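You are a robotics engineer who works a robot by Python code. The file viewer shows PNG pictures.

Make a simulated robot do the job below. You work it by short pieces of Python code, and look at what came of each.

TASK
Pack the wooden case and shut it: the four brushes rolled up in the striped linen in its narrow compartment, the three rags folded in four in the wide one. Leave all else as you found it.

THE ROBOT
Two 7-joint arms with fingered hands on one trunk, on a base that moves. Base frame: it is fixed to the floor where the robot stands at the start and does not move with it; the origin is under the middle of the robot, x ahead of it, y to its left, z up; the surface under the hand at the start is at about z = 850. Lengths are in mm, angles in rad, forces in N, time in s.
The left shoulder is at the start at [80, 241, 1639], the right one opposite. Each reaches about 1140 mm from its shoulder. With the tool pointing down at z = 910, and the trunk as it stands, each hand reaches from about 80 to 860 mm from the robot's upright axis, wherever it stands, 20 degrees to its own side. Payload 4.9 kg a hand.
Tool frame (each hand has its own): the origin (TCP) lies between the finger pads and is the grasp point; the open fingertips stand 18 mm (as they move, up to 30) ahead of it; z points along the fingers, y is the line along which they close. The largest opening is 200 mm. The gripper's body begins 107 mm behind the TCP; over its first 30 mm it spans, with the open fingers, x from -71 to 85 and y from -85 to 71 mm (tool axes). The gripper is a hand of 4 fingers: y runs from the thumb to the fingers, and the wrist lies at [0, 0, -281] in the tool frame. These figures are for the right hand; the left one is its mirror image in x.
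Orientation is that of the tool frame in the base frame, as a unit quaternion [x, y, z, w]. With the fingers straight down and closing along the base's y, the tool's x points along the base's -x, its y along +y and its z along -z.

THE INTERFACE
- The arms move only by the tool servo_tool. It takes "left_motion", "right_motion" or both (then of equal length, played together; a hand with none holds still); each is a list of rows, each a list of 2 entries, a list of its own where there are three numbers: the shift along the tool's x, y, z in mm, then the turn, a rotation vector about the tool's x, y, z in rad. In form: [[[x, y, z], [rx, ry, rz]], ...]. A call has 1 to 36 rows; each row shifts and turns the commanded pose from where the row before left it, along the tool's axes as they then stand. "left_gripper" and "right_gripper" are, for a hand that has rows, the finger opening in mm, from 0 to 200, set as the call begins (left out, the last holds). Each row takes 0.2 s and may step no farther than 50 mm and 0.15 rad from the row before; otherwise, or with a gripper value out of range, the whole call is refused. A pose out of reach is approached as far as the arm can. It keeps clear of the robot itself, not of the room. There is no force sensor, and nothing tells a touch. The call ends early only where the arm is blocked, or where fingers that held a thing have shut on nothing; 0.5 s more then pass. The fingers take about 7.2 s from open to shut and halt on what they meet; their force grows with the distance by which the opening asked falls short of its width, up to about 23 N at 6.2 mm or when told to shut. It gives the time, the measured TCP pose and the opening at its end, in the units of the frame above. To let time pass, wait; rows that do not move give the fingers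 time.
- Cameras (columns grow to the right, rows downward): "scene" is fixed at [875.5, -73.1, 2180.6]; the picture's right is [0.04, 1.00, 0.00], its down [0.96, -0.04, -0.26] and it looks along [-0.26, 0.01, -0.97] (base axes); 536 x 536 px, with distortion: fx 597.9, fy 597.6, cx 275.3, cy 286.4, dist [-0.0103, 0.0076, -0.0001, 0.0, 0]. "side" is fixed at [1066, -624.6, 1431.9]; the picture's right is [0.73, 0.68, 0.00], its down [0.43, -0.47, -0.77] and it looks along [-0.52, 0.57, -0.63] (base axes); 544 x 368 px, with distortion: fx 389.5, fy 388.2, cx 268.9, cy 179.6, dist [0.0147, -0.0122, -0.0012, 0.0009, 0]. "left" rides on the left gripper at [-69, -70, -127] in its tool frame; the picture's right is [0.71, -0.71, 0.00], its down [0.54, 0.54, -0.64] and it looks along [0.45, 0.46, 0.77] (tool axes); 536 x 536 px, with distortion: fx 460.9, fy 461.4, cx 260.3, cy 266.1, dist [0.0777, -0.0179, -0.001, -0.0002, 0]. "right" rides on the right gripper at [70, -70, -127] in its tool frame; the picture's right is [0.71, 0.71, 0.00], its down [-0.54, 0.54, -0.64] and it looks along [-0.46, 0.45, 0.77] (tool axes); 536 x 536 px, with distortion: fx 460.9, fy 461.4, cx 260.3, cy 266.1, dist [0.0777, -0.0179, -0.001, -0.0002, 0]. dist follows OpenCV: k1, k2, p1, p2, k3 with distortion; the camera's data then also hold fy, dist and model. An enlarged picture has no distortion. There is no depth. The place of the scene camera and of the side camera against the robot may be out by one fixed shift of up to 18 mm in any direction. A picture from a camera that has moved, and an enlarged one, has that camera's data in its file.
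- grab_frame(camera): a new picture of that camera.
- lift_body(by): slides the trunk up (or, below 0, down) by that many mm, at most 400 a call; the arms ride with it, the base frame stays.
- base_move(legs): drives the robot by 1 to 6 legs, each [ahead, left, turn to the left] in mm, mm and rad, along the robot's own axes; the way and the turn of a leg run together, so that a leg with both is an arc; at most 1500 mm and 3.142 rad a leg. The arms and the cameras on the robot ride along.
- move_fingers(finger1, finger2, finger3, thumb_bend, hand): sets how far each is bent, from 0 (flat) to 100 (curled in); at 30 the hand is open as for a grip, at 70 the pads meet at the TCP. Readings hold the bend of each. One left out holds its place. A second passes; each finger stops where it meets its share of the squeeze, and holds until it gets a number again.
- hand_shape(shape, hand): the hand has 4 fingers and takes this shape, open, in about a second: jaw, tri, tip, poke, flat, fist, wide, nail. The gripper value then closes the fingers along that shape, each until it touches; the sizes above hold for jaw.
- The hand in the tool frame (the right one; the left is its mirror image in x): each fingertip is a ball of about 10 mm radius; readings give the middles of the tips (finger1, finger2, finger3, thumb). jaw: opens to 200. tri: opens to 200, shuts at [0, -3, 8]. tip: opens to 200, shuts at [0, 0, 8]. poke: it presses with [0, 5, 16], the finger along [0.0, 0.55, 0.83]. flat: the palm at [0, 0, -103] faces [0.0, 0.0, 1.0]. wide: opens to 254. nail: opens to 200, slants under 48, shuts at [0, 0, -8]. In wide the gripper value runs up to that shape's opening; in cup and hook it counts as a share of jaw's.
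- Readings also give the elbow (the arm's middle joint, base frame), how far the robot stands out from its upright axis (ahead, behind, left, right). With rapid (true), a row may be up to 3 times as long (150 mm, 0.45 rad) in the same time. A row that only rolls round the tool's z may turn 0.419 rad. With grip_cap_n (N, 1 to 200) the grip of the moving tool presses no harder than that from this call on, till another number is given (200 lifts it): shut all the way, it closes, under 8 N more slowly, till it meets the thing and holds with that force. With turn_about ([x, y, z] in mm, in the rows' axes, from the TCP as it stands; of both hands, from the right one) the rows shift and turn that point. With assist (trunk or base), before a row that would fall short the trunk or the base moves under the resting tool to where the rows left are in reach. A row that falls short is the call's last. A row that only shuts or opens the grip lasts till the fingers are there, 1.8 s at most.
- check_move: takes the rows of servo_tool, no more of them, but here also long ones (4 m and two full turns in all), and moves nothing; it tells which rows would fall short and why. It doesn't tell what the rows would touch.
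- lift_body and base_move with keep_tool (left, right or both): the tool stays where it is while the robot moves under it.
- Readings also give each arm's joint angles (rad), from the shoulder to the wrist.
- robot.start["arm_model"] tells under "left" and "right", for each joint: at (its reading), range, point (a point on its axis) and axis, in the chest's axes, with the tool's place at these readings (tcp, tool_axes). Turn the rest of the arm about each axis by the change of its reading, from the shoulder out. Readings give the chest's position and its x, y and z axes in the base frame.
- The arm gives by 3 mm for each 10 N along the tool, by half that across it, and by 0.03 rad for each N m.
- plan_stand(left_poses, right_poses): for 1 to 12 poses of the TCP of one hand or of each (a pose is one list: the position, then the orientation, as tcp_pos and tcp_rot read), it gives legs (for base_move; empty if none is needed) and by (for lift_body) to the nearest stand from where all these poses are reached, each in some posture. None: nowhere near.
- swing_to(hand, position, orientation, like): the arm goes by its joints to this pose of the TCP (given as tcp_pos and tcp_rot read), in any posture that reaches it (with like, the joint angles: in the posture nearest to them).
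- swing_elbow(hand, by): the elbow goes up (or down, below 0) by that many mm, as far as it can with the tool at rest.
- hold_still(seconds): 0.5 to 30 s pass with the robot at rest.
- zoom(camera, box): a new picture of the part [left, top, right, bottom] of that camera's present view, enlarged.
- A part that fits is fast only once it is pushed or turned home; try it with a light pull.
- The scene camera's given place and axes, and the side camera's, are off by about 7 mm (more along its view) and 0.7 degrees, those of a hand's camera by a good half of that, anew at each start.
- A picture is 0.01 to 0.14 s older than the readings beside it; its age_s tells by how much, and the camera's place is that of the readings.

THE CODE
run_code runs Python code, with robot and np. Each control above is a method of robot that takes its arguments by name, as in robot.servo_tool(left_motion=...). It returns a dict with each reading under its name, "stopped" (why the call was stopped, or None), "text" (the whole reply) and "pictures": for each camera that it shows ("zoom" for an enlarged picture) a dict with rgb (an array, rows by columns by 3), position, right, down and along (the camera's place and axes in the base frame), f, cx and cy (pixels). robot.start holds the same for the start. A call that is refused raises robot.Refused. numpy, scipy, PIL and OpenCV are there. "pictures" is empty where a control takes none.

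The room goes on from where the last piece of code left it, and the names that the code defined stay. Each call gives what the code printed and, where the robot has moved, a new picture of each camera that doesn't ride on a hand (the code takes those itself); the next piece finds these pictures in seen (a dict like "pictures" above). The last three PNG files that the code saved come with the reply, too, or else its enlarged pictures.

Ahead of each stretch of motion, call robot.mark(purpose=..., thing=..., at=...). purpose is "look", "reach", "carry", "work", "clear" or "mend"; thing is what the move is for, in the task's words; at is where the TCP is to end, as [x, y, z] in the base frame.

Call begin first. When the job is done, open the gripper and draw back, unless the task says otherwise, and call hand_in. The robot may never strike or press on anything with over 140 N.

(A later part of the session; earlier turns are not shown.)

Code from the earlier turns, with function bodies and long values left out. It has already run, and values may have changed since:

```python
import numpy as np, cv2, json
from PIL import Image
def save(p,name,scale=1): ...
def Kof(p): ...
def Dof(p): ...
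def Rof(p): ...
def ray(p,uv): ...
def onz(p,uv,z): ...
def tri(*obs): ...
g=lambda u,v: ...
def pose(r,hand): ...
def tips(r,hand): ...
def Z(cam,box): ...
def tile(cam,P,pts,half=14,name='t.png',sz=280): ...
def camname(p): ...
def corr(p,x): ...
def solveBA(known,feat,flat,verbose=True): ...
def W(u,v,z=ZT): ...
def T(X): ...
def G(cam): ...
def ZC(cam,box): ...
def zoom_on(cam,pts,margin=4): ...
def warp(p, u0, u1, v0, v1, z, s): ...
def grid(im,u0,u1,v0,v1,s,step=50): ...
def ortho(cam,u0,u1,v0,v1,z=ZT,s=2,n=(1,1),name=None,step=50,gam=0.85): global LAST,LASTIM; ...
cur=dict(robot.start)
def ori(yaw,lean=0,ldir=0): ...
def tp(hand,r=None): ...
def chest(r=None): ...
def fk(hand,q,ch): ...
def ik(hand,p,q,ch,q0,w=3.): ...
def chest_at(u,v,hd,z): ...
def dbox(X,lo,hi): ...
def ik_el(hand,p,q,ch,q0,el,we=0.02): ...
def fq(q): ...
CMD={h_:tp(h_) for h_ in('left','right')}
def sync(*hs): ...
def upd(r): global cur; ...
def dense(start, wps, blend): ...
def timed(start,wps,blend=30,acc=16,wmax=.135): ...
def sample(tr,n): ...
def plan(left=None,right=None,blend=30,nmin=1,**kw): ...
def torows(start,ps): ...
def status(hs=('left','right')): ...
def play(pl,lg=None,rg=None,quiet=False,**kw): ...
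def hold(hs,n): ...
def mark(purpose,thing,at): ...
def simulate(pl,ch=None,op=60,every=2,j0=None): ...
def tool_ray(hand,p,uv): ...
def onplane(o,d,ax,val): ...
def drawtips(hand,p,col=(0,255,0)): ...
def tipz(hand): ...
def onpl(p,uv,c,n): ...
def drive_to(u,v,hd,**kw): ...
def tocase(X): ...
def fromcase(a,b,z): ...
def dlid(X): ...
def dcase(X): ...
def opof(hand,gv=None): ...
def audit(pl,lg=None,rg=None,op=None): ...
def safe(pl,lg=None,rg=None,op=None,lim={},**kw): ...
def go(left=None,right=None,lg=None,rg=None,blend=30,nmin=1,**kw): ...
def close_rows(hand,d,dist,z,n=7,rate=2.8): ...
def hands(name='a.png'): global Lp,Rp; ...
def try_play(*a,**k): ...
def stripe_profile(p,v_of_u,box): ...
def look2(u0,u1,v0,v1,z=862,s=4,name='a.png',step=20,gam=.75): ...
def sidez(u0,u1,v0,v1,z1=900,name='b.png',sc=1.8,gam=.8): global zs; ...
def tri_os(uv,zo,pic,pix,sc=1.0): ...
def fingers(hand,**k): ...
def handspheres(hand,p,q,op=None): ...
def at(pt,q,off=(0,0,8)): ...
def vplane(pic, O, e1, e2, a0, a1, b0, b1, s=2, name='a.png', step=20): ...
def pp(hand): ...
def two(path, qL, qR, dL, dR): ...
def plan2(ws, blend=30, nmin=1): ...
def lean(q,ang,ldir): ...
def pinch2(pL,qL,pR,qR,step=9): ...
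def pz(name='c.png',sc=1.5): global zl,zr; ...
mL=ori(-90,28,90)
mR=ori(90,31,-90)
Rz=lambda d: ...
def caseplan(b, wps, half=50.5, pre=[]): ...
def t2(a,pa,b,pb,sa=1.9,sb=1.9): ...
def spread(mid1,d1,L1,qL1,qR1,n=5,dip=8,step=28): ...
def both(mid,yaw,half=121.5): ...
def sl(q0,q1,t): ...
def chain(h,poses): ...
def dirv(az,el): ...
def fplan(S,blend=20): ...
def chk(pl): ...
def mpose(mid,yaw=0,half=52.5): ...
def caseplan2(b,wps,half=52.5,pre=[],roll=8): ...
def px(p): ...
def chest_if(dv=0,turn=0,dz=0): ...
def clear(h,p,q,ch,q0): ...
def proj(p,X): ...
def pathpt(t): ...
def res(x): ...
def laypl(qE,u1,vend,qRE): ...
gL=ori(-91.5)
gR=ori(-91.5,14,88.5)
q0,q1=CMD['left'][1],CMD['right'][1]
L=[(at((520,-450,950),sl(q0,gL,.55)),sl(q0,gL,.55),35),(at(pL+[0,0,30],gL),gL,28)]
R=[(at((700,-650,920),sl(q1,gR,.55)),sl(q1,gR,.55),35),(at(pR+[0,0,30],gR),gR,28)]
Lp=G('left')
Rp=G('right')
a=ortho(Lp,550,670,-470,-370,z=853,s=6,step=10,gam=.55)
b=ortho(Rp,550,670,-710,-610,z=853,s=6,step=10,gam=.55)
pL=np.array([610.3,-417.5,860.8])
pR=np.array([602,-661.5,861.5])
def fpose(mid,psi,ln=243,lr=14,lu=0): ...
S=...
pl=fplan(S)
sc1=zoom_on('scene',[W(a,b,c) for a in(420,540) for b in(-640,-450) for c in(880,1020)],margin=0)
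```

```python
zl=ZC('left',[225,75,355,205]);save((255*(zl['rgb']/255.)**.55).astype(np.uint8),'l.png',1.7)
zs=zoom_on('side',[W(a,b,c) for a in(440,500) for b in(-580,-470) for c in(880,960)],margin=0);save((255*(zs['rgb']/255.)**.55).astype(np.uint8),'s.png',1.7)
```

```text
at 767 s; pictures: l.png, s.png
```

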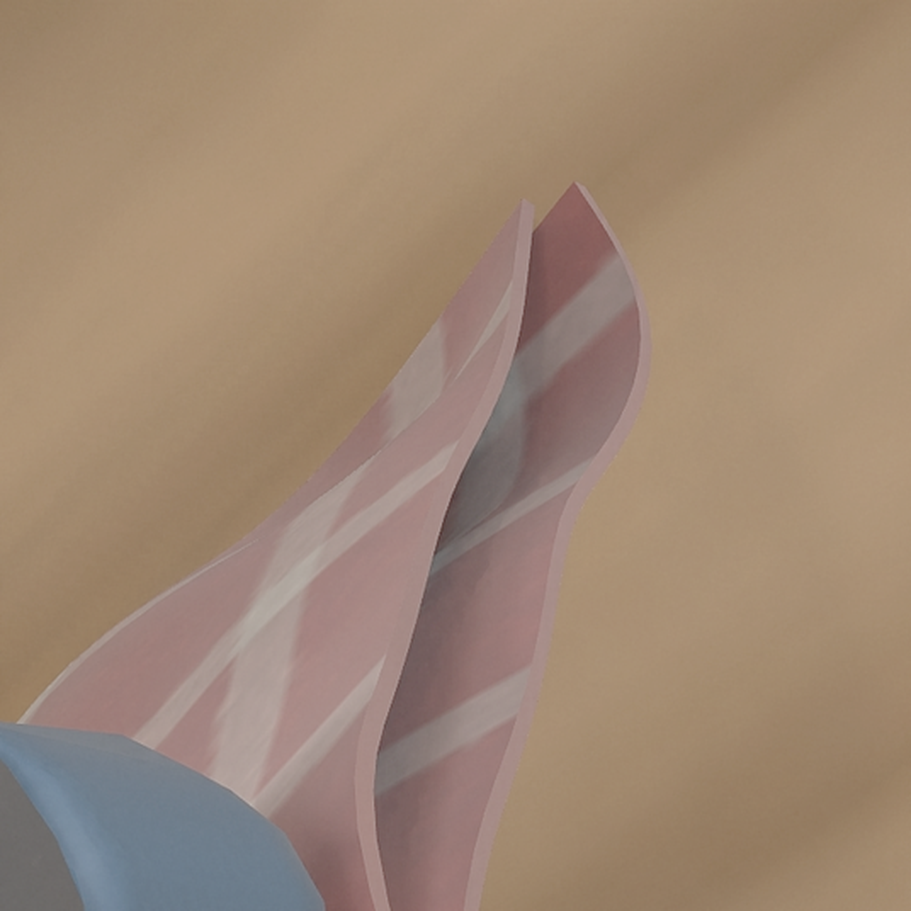

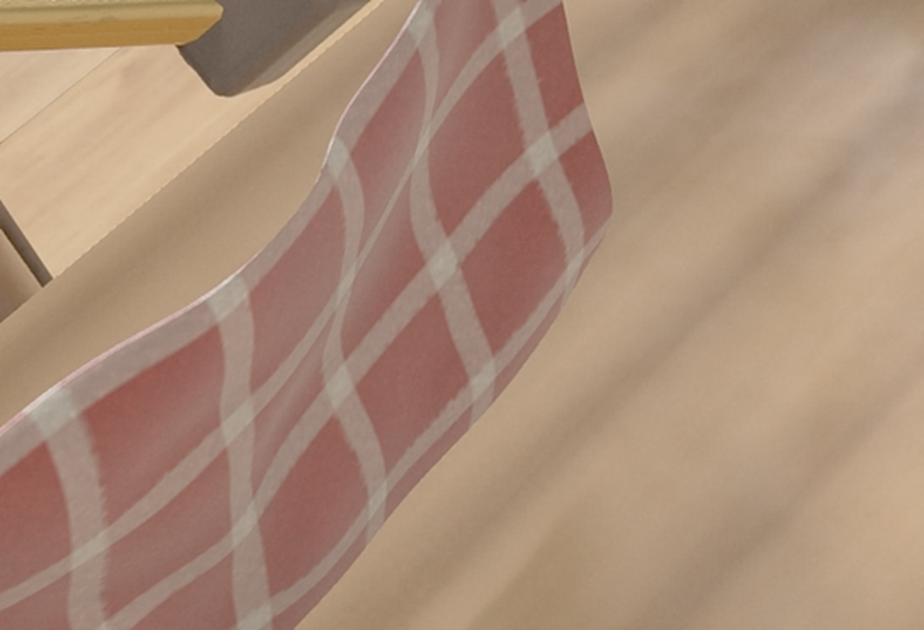

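```python
S1=[((350,-670,1010),-90,40,dict(lr=2,lu=21)),((268,-700,998),-90,35,dict(lr=0,lu=26)),((264,-700,955),-90,22,dict(lr=0,lu=26)),((275,-700,930),-90,20,dict(lr=0,lu=26)),((385,-700,912),-90,25,dict(lr=0,lu=26))]
S2=[((385+200*np.cos(np.radians(p)),-505+195*np.sin(np.radians(p)),912+10*min(1,(p+90)/45)),p,30,dict(lr=14*(p+90)/90,lu=26-12*(p+90)/90)) for p in(-75,-60,-45,-30,-15,0)]+[((585,-470,898),0,20,dict(lr=14,lu=12)),((585,-436,875),0,15,dict(lr=14,lu=10))]
pl=fplan(S1+S2,blend=14);print(audit(pl),len(pl['left']));assert chk(pl)
print([tuple((p+q.apply([0,0,6]))[[0,2]].round().astype(int)) for p,q in pl['left'][:20]])
mark('work','red rag',(706,-434,882))
safe(pl)
sidez(420,760,-620,-400,900,'s.png',1.8,.6);hands('h.png');sidez(670,750,-590,-480,860,'s2.png',1.5,.6)
```

```text
{'left': {'lid': 212, 'case': 105, 'table': 13, 'wall': 444, 'ik': 0, 'j': [0.75, 1.14, -2.1, 2.03, 0.96, -1.17, 1.47]}, 'right': {'lid': 100, 'case': 95, 'table': 12, 'wall': 228, 'ik': 0, 'j': [0.1, 1.31, -2.01, 1.31, 1.11, -1.21, 1.41]}, 'hands': 65} 37
every row is in reach
[(np.int64(458), np.int64(1017)), (np.int64(435), np.int64(1016)), (np.int64(402), np.int64(1013)), (np.int64(366), np.int64(1011)), (np.int64(333), np.int64(1008)), (np.int64(301), np.int64(1003)), (np.int64(273), np.int64(997)), (np.int64(266), np.int64(978)), (np.int64(265), np.int64(956)), (np.int64(272), np.int64(938)), (np.int64(290), np.int64(928)), (np.int64(315), np.int64(924)), (np.int64(339), np.int64(920)), (np.int64(364), np.int64(916)), (np.int64(384), np.int64(913)), (np.int64(393), np.int64(913)), (np.int64(400), np.int64(914)), (np.int64(407), np.int64(916)), (np.int64(414), np.int64(917)), (np.int64(421), np.int64(918))]
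t 780.4 rows 37
left tcp [ 463.6 -435.5  880.9] off [ 0.1 -0.5 -0. ] ang 0.003 w 53.3 fingers j [0.74, 1.17, -2.12, 2.05, 0.95, -1.15, 1.5] el [ 397.    4. 1285.]
right tcp [ 706.8 -436.2  881. ] off [ 0.9 -0.4 -0.6] ang 0.004 w 53.3 fingers j [0.11, 1.31, -2.0, 1.33, 1.09, -1.22, 1.43] el [ 504. -732. 1347.]
at 782 s; pictures: scene, side, s.png, h.png, s2.png
```

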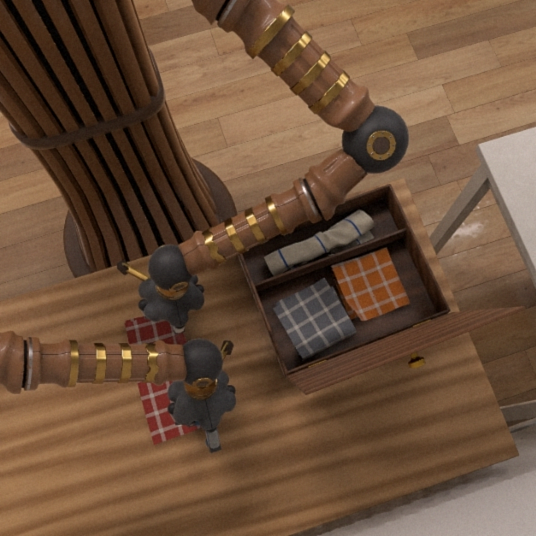

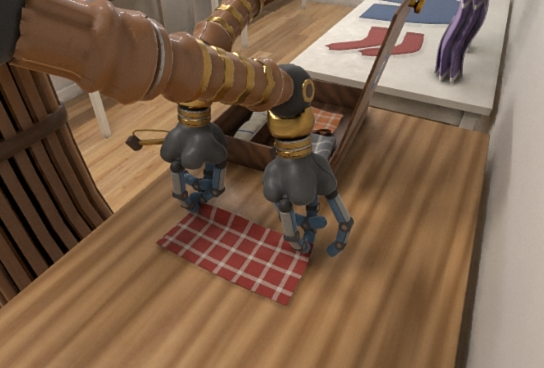

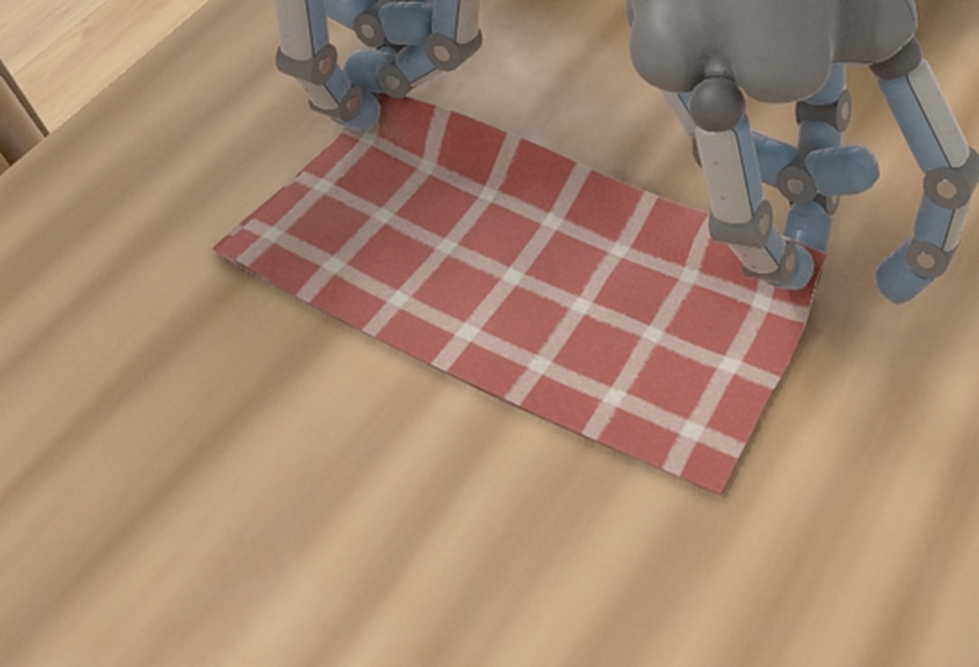

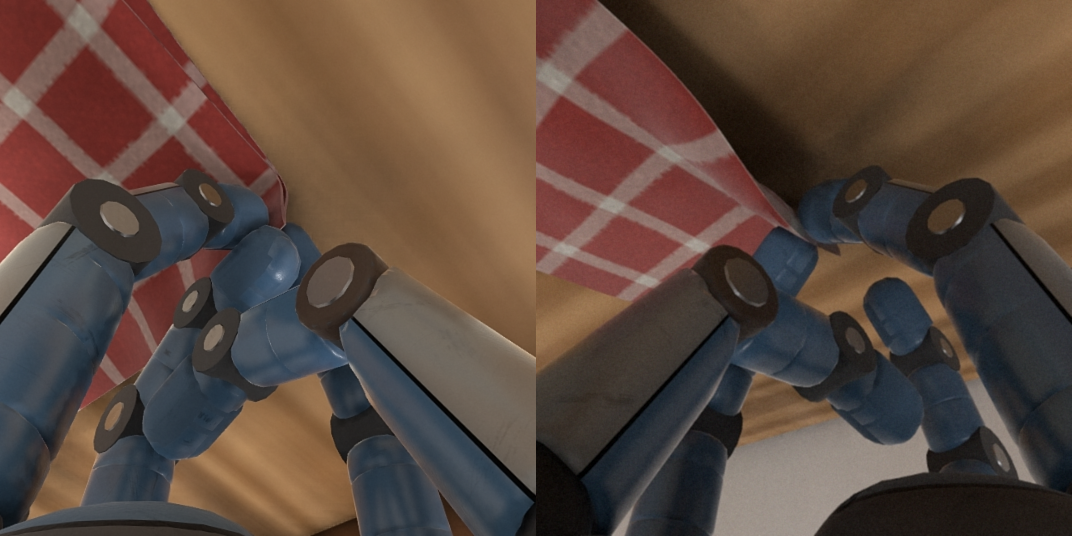

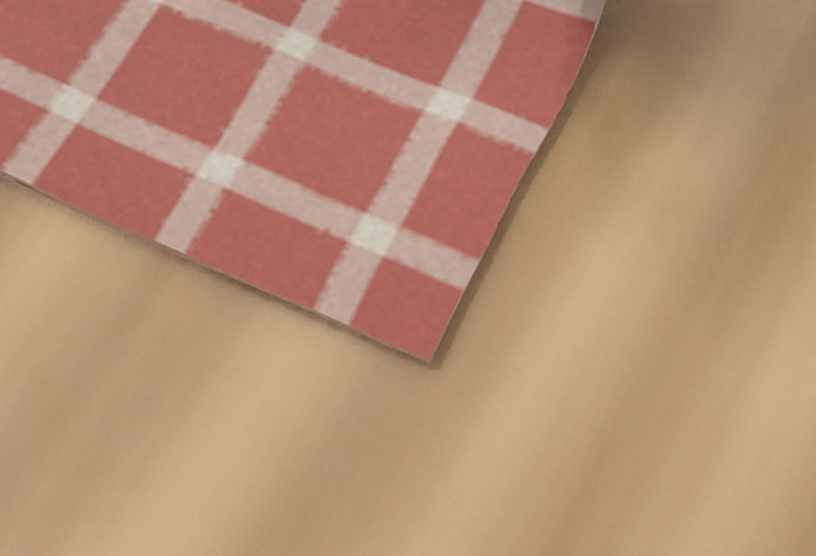

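```python
ims=[]
for u0,u1 in((440,530),(530,620),(620,720)):
    z=zoom_on('side',[W(a,b,853) for a in(u0,u1) for b in(-575,-520)],margin=0);ims.append((255*(z['rgb']/255.)**.5).astype(np.uint8))
save(np.vstack([np.hstack(ims[:2]),np.hstack([ims[2],(255*(ZC('left',[60,0,300,164])['rgb'][:ims[2].shape[0],:]/255.)**.5).astype(np.uint8)[:, :ims[1].shape[1]] if False else ims[2]*0])]) if ims[0].shape==ims[1].shape==ims[2].shape else np.vstack([i[:, :min(j.shape[1] for j in ims)] for i in ims]),'s.png',1.5)
ortho('scene',430,730,-590,-490,z=854,s=3.4,name='o.png',step=0,gam=.5)
a=ortho('scene',430,500,-580,-470,z=856,s=7,name='o2.png',step=20,gam=.5)
```

```text
at 786 s; pictures: s.png, o.png, o2.png
```

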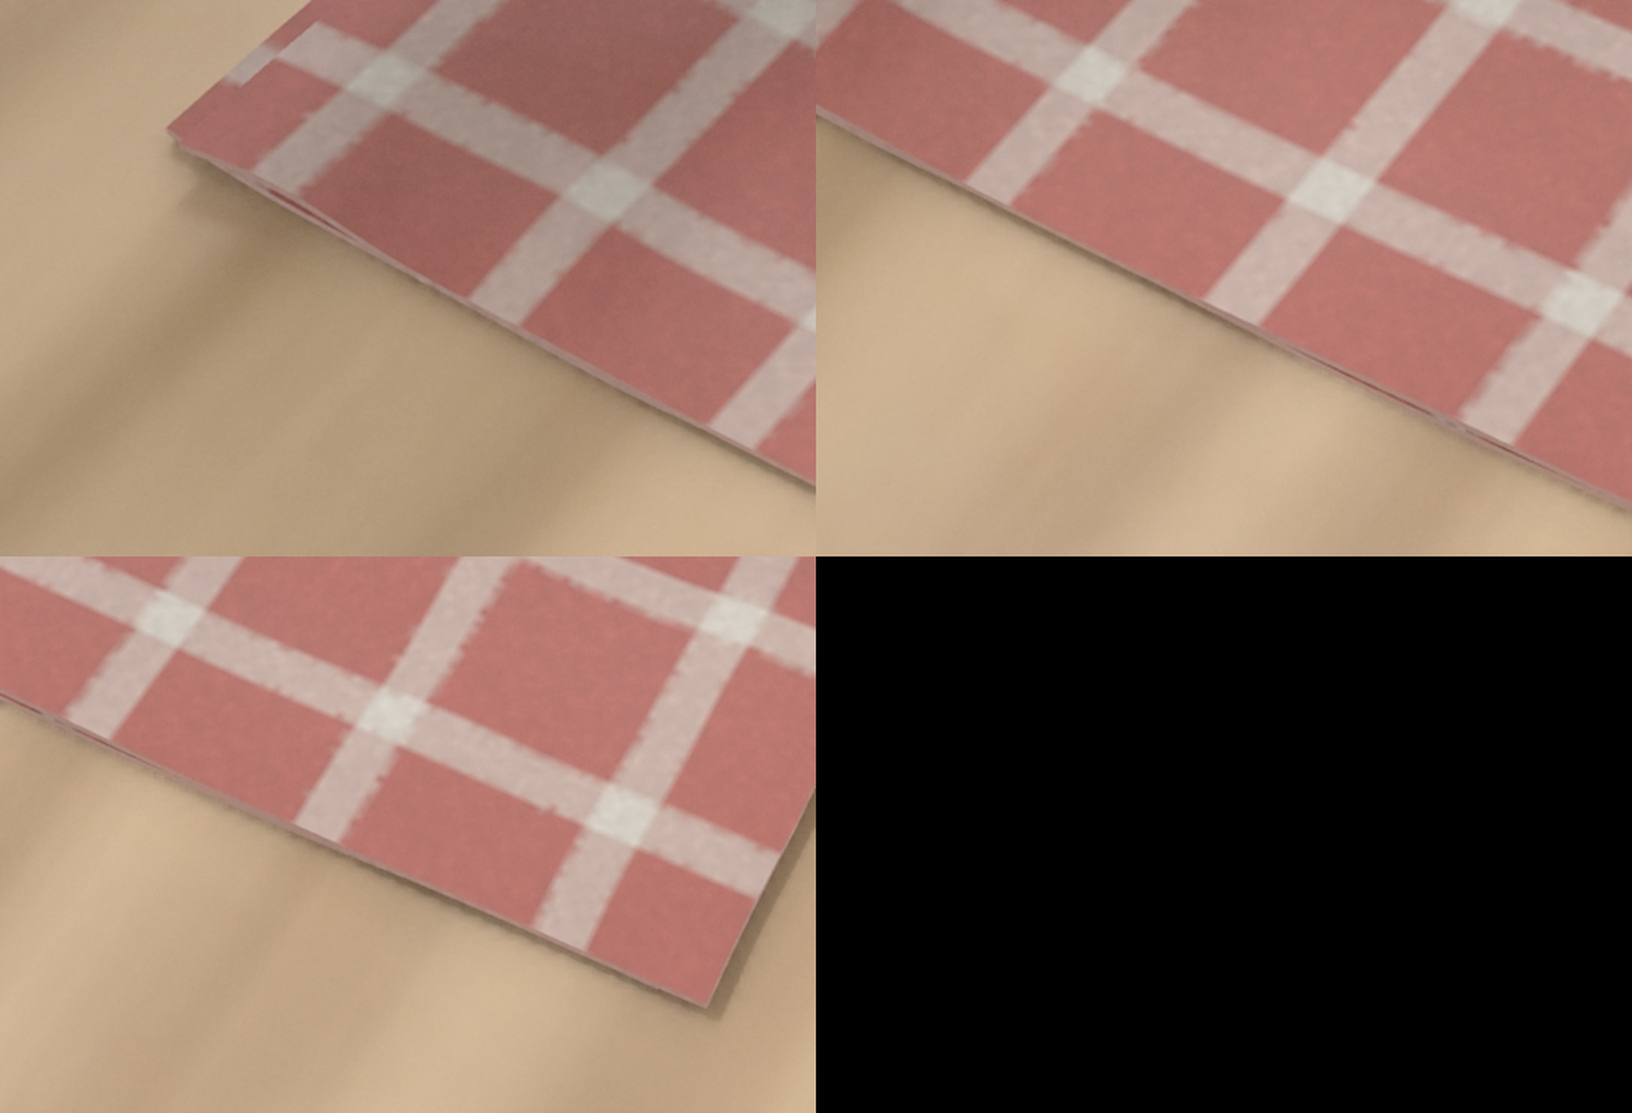

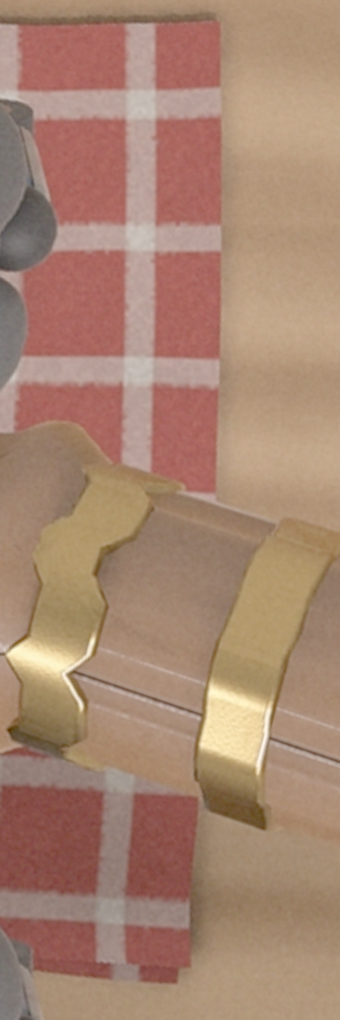

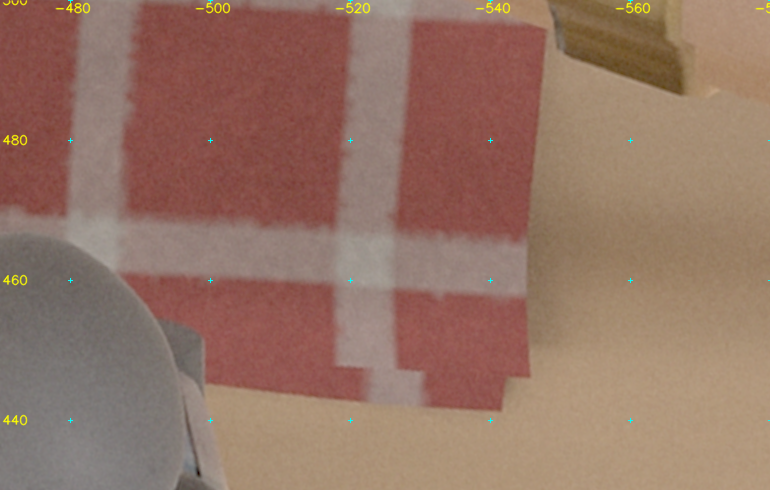

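```python
mark('clear','red rag',(712,-415,920))
fingers('left',finger1=62,finger3=62);fingers('right',finger1=60,finger3=60)
qa,qb=CMD['left'][1],CMD['right'][1]
mL5=Rz(-1.5)*mL;mR5=Rz(-1.5)*mR
L=[(at((463,-428,882),qa),qa,14),(at((465,-425,905),qa),qa,25),(at((500,-405,925),sl(qa,mL5,.5)),sl(qa,mL5,.5),40),(at((584,-420,902),mL5),mL5,35)]
R=[(at((709,-424,884),qb),qb,14),(at((715,-424,912),qb),qb,25),(at((680,-545,928),sl(qb,mR5,.5)),sl(qb,mR5,.5),40),(at((582,-562,902),mR5),mR5,35)]
pl=plan2(dict(left=L,right=R));a=audit(pl);print(a,len(pl['left']))
mark('reach','red rag',(582,-566,909))
safe(pl)
ortho('scene',420,760,-600,-360,z=855,s=2.5,name='o.png',step=20,gam=.55)
Lp=G('left');Rp=G('right')
a=ortho(Lp,500,660,-510,-390,z=855,s=4.5,step=10,gam=.55);b=ortho(Rp,500,660,-600,-480,z=855,s=4.5,step=10,gam=.55)
Image.fromarray(np.hstack([a,b])).save('o2.png');sidez(420,760,-600,-400,900,'s.png',1.8,.6);print(tipz('left')[[0,2]],tipz('right')[[0,2]])
```

```text
left 787.3 [[-29.7, 0.1, 7.8], [0.6, -2.7, -10.9], [29.5, 0.5, 8.1], [0.0, 32.8, -53.1]] [63.0, 79.0, 62.0, 100.0] None
right 788.6 [[30.3, 0.5, 8.0], [-0.2, 49.2, 7.8], [-27.4, -0.1, 7.4], [0.3, 34.5, -50.9]] [62.0, 54.0, 64.0, 100.0] None
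{'left': {'lid': 86, 'case': 60, 'table': 14, 'wall': 344, 'ik': 0, 'j': [0.7, 1.44, -2.22, 1.78, 1.6, -0.55, -0.62]}, 'right': {'lid': 91, 'case': 92, 'table': 17, 'wall': 225, 'ik': 0, 'j': [0.74, 1.47, -2.27, 1.8, 1.69, -0.44, -0.69]}, 'hands': 21} 16
t 792.3 rows 16
left tcp [ 583.9 -417.7  908.7] off [-0.2 -1.5 -0.4] ang 0.005 w 60.7 fingers j [0.7, 1.46, -2.23, 1.79, 1.61, -0.53, -0.62] el [ 435.   16. 1404.]
right tcp [ 581.9 -567.2  908.5] off [ 0.  -1.  -0.4] ang 0.003 w 60.3 fingers j [0.78, 1.43, -2.22, 1.81, 1.6, -0.51, -0.65] el [  410. -1009.  1391.]
[[ 554.1 -420.7  902. ]
 [ 612.5 -423.   901.2]] [[ 547.1 -562.2  901.6]
 [ 616.3 -563.6  901.3]]
at 792 s; pictures: scene, side, o.png, o2.png, s.png
```

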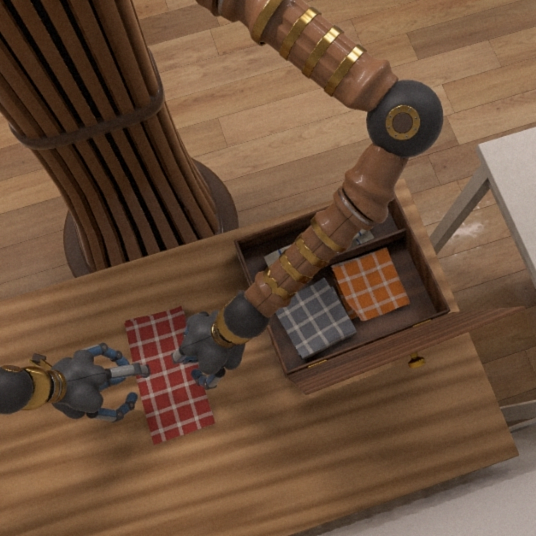

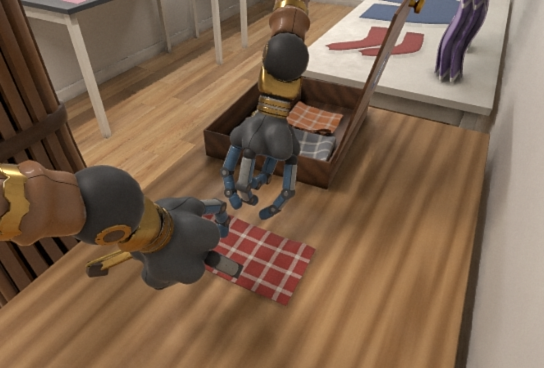

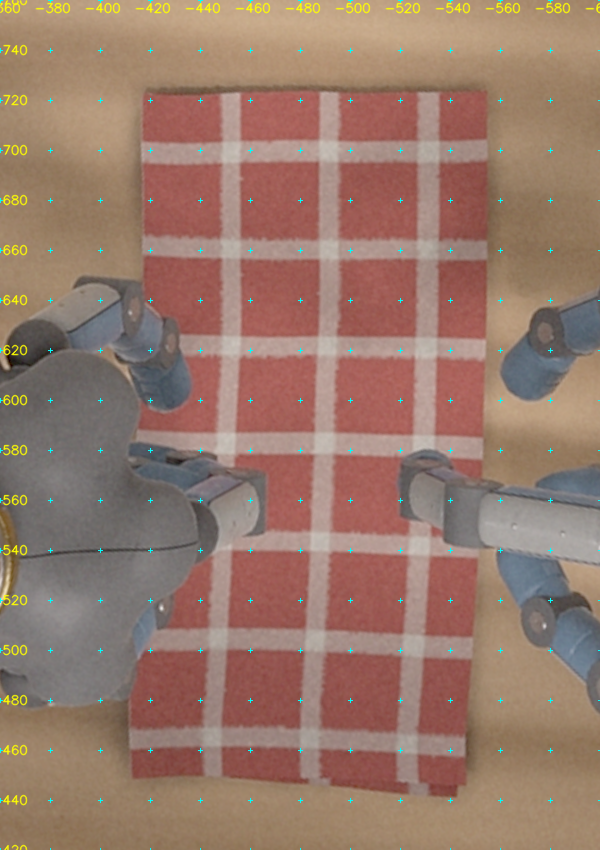

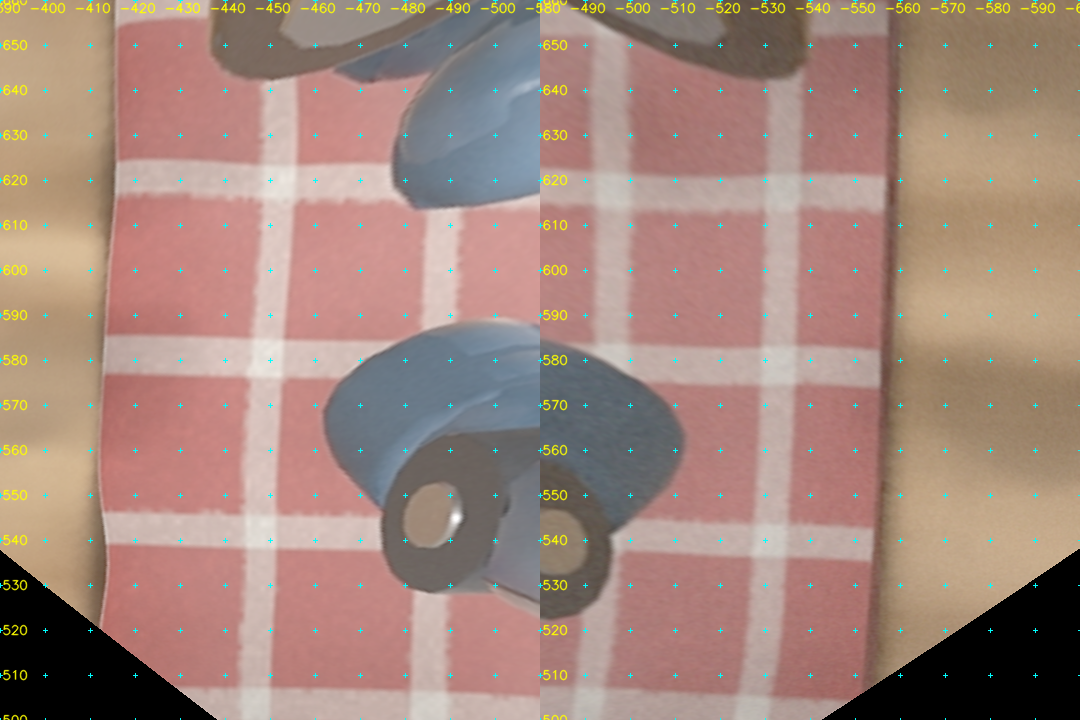

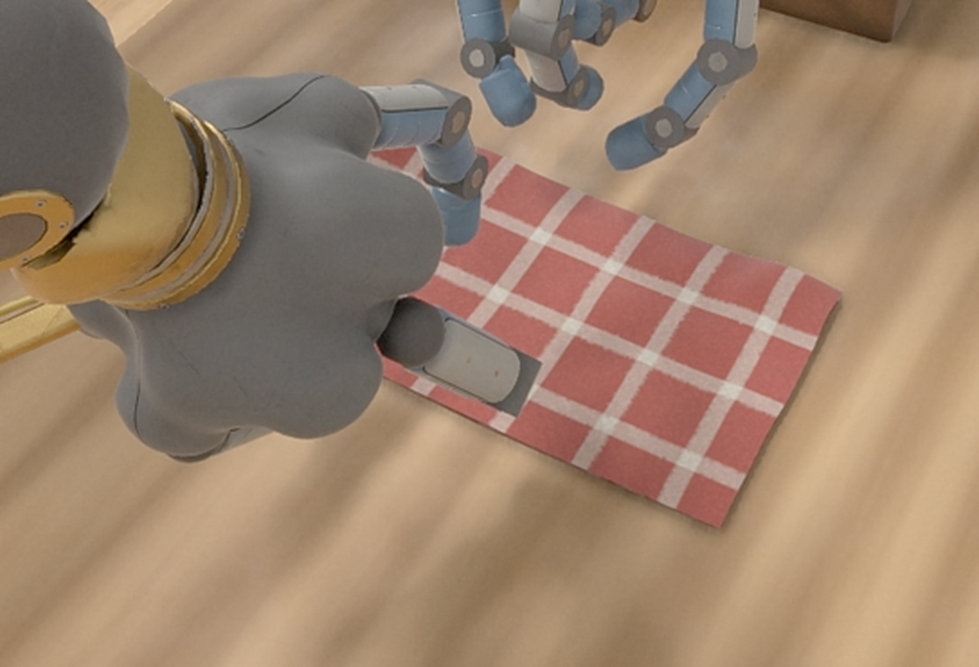

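```python
pL=np.array([586,-426.2,861.6]);pR=np.array([583.2,-534.5,862.6])
pl=plan2(dict(left=[(at(pL+[0,0,14],mL5),mL5,18),(at(pL,mL5),mL5,8)],right=[(at(pR+[0,0,20],mR5),mR5,18),(at(pR+[0,0,12],mR5),mR5,8)]),blend=8);print(audit(pl))
mark('reach','red rag',at(pL,mL5))
safe(pl,lim=dict(hands=4))
print(tipz('left')[[0,2]],tipz('right')[[0,2]])
fingers('left',finger1=74,finger3=74)
t=tipz('left');print(np.linalg.norm(t[0]-t[2]),pp('left'))
pz('pz.png');Rp=G('right');ortho(Rp,520,660,-590,-480,z=856,s=5,step=10,gam=.55,name='o2.png')
```

```text
{'left': {'lid': 83, 'case': 36, 'table': 1, 'wall': 342, 'ik': 0, 'j': [0.66, 1.38, -2.25, 1.7, 1.6, -0.51, -0.66]}, 'right': {'lid': 253, 'case': 231, 'table': 14, 'wall': 343, 'ik': 0, 'j': [0.71, 1.37, -2.23, 1.74, 1.58, -0.49, -0.63]}, 'hands': 15}
t 793.9 rows 5
left tcp [ 586.5 -423.6  870. ] off [ 0.4 -1.1  1.3] ang 0.006 w 59.8 fingers j [0.67, 1.39, -2.26, 1.71, 1.6, -0.5, -0.65] el [ 437.    2. 1375.]
right tcp [ 584.1 -539.4  881.5] off [ 1.  -0.8  0. ] ang 0.003 w 59.0 fingers j [0.72, 1.37, -2.23, 1.75, 1.56, -0.49, -0.61] el [ 423. -985. 1367.]
[[ 557.2 -427.2  863. ]
 [ 614.8 -429.1  864.1]] [[ 549.3 -534.4  874.6]
 [ 618.4 -535.8  874.3]]
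left 795.2 [[-11.1, 1.1, 6.4], [-0.3, -2.5, -10.0], [9.7, 0.8, 5.9], [0.0, 32.9, -52.1]] [70.0, 78.0, 70.0, 100.0] None
20.808171471804037 [ 586.  -427.7  863.9]
at 795 s; pictures: scene, side, pz.png, o2.png
```

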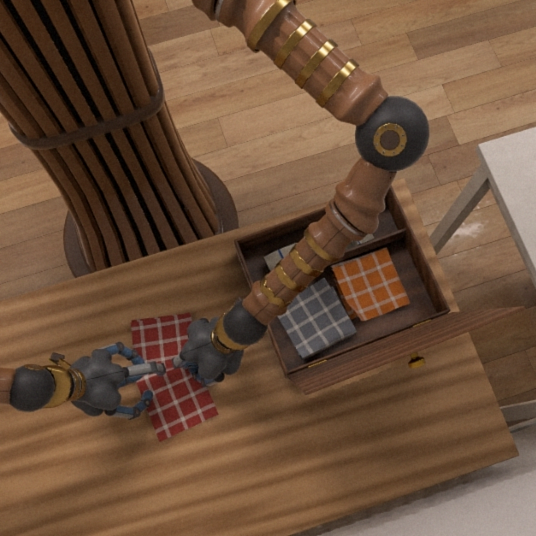

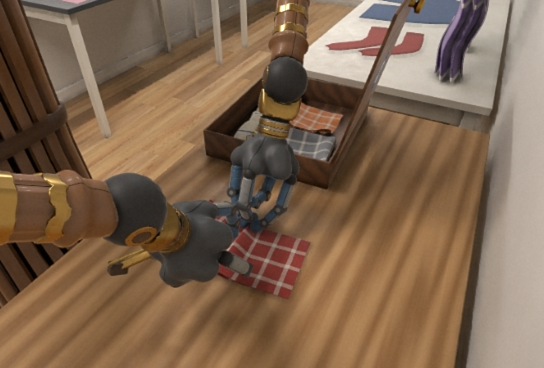

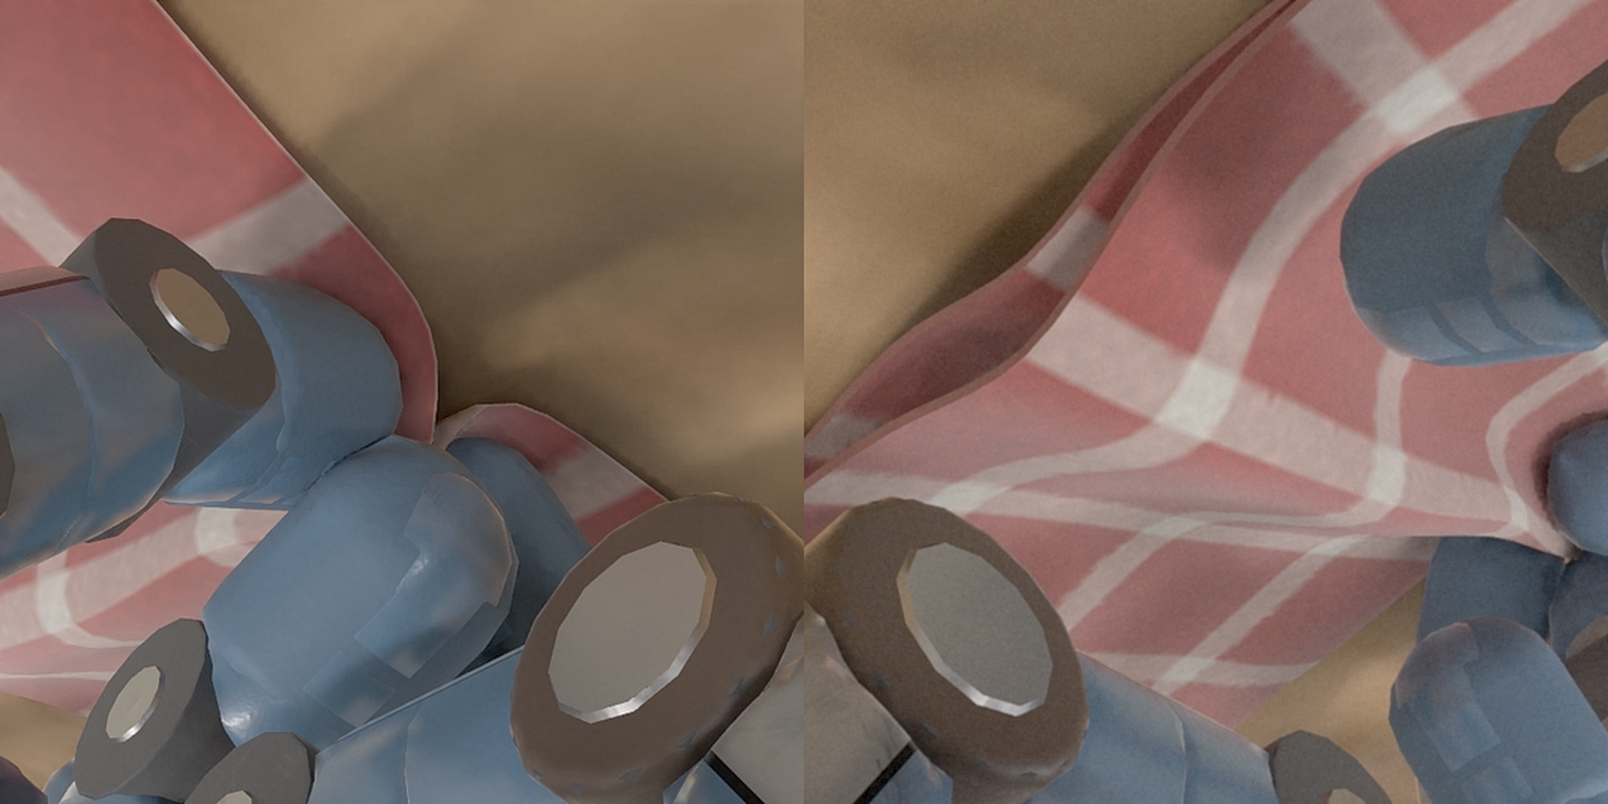

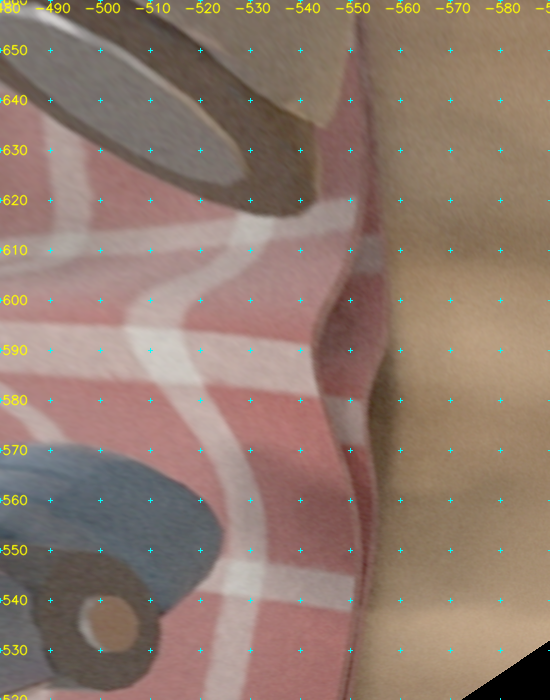

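```python
pR=np.array([583.2,-532.5,862.6])
mark('reach','red rag',at(pR,mR5))
go(right=[(at(pR,mR5),mR5,8)],lim=dict(hands=4))
print(tipz('right')[[0,2]])
fingers('right',finger1=74,finger3=74)
t=tipz('right');g=np.linalg.norm(t[0]-t[2]);print(g,pp('right'))
if g>26:
    fingers('right',finger1=74,finger3=74);t=tipz('right');print(np.linalg.norm(t[0]-t[2]),pp('right'))
zr=ZC('right',[190,160,330,300]);save((255*(zr['rgb']/255.)**.55).astype(np.uint8),'r.png',1.6)
```

```text
t 796.3 rows 2
right tcp [ 583.9 -537.8  870.2] off [ 0.8 -1.2  0.7] ang 0.003 w 59.8 fingers j [0.7, 1.36, -2.24, 1.73, 1.56, -0.47, -0.61] el [ 425. -979. 1361.]
[[ 550.1 -533.1  863. ]
 [ 619.2 -533.6  863.4]]
right 798.4 [[10.9, 0.3, 7.1], [-0.2, 49.2, 7.8], [-10.9, 0.5, 6.9], [-0.5, 34.6, -49.2]] [70.0, 54.0, 70.0, 100.0] None
21.80183478517353 [ 583.6 -533.4  863.8]
at 798 s; pictures: scene, side, r.png
```

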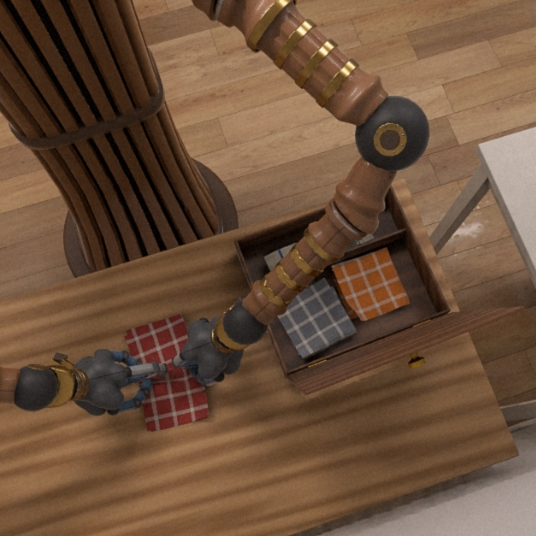

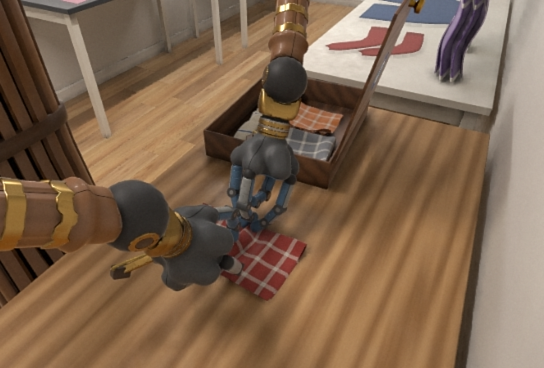

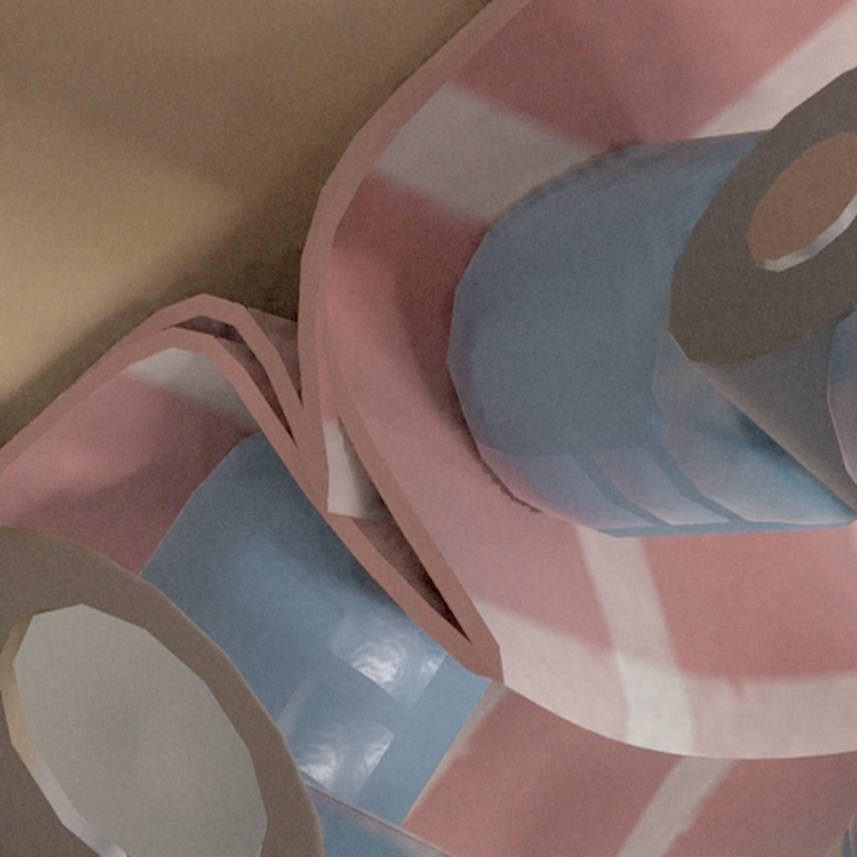

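```python
def mpose(mid,yaw=0,half=52.5):
    rz=Rz(yaw);d=rz.apply([0,1,0]);qa,qb=rz*mL,rz*mR
    return (at(np.array(mid)+d*half,qa,(0,0,7)),qa),(at(np.array(mid)-d*half+[0,0,.5],qb,(0,0,7)),qb)
L=[];R=[]
for m,y,s in [((584.5,-479.5,895),-1.5,12),((583,-478,980),-1,25),((570,-455,1078),0,30)]:
    a,b=mpose(m,y,53);L.append((*a,s));R.append((*b,s))
pl=plan2(dict(left=L,right=R));print(audit(pl))
mark('work','red rag',(570,-512,1086))
safe(pl,lim=dict(hands=4))
zs=zoom_on('side',[W(a,b,c) for a in(530,620) for b in(-540,-380) for c in(930,1090)],margin=0);save((255*(zs['rgb']/255.)**.55).astype(np.uint8),'s.png',1.7);hands('h.png')
```

```text
{'left': {'lid': 85, 'case': 42, 'table': 13, 'wall': 350, 'ik': 0, 'j': [0.82, 1.72, -2.04, 2.06, 1.76, -0.64, -0.53]}, 'right': {'lid': 251, 'case': 229, 'table': 14, 'wall': 357, 'ik': 0, 'j': [0.75, 1.67, -2.02, 2.04, 1.71, -0.62, -0.45]}, 'hands': 15}
t 801.2 rows 11
left tcp [ 569.9 -399.7 1084. ] off [-0.1 -1.  -0.2] ang 0.004 w 53.8 fingers j [0.83, 1.73, -2.04, 2.07, 1.74, -0.63, -0.52] el [ 404.   60. 1532.]
right tcp [ 570.4 -511.9 1084.3] off [ 0.4 -0.2 -0.2] ang 0.003 w 51.7 fingers j [0.75, 1.68, -2.02, 2.05, 1.69, -0.61, -0.43] el [  426. -1002.  1511.]
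at 802 s; pictures: scene, side, s.png, h.png
```

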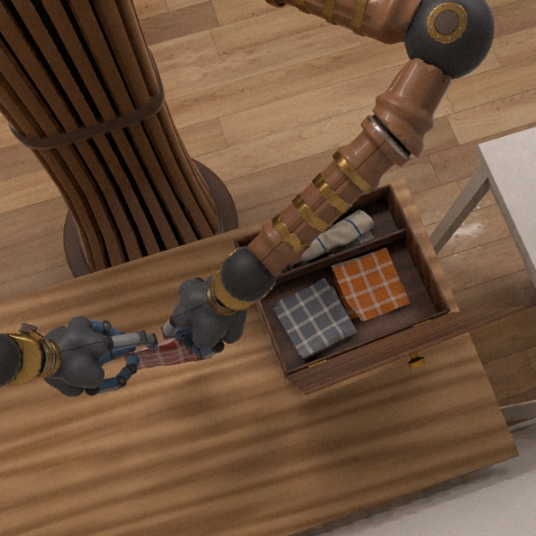

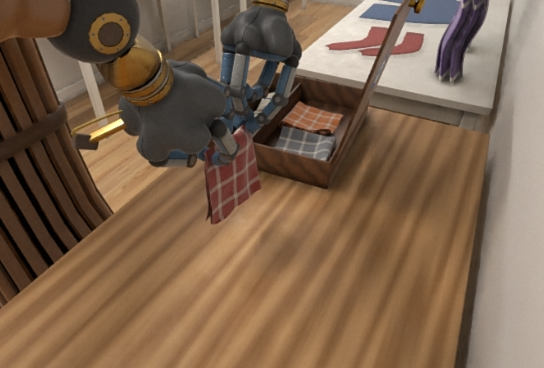

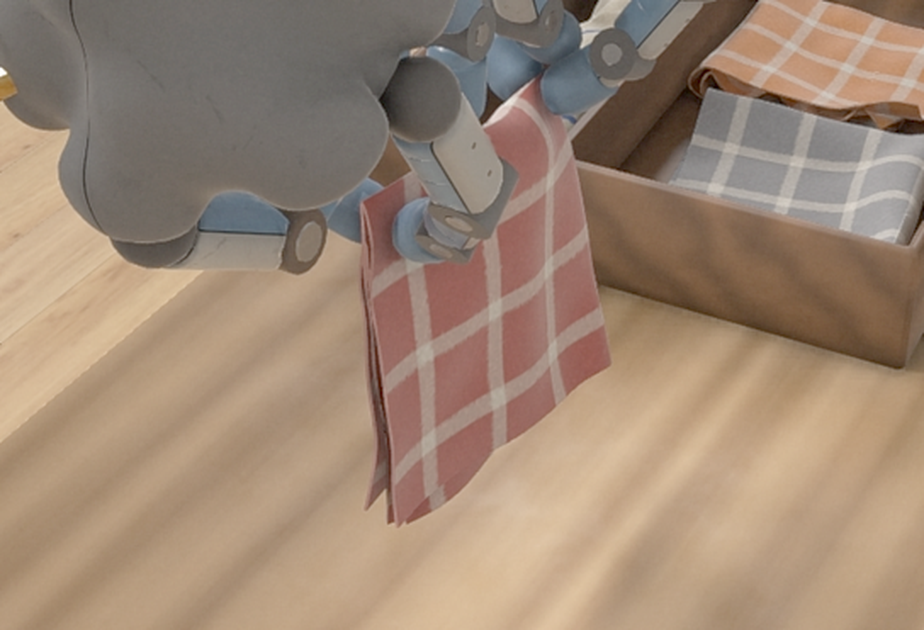

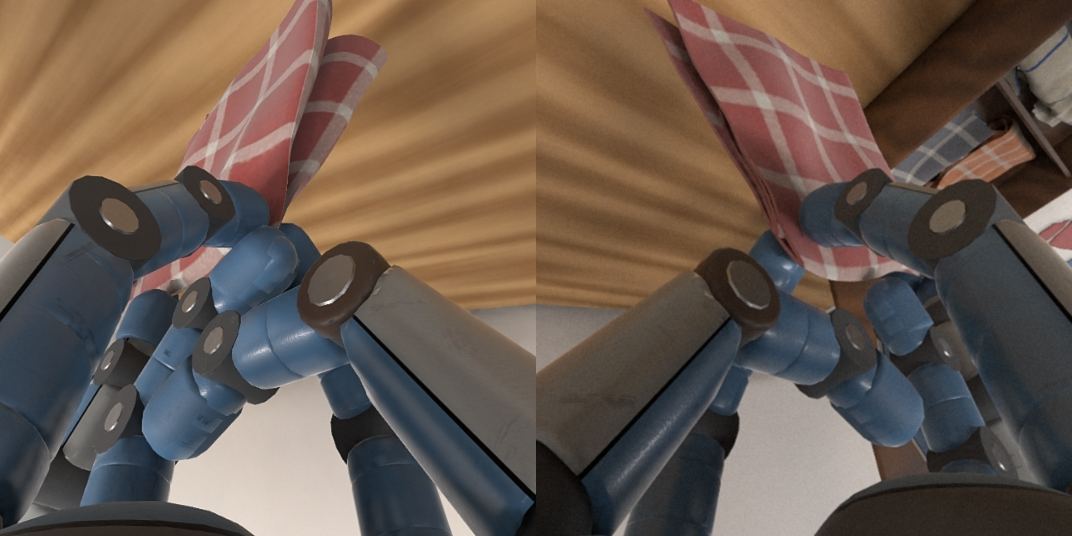

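```python
def caseplan2(b,wps,half=53,pre=[],roll=0):
    rz=Rz(2.4);L=[];R=[]
    for p,s in pre:
        a_,b_=mpose(p,1.2,half);L.append((*a_,s));R.append((*b_,s))
    for a,z,la,s in wps:
        qa=lean(lean(rz*mL,roll,92.4),la,182.4);qb=lean(lean(rz*mR,roll,92.4),la,182.4)
        L.append((at(fromcase(a,b+half,z),qa,(0,0,7)),qa,s));R.append((at(fromcase(a,b-half,z+1),qb,(0,0,7)),qb,s))
    return plan2(dict(left=L,right=R))
wps=[(-112,1068,0,40),(-100,1026,0,20),(-60,1018,2,20),(-20,995,5,22),(25,958,9,22),(62,932,13,20),(88,916,17,14)]
pl=caseplan2(64,wps,pre=[((450,-250,1080),42)],roll=-2);print(audit(pl),len(pl['left']));chk(pl)
zs=zoom_on('side',[W(*fromcase(a,b,c)) for a in(-60,160) for b in(-150,150) for c in(858,925)],margin=0);save((255*(zs['rgb']/255.)**.55).astype(np.uint8),'s.png',1.9)
sc1=zoom_on('scene',[W(*fromcase(a,b,870)) for a in(-60,160) for b in(-170,150)],margin=0);save((255*(sc1['rgb']/255.)**.55).astype(np.uint8),'z.png',1.9)
```

```text
{'left': {'lid': 25, 'case': 19, 'table': 54, 'wall': 359, 'ik': 0, 'j': [1.47, 1.36, -2.06, 1.49, 1.95, -0.79, -1.83]}, 'right': {'lid': 23, 'case': 32, 'table': 54, 'wall': 352, 'ik': 0, 'j': [-0.29, 1.3, -1.98, 1.14, 1.08, -0.51, 0.1]}, 'hands': 14} 27
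every row is in reach
at 805 s; pictures: scene, side, s.png, z.png
```

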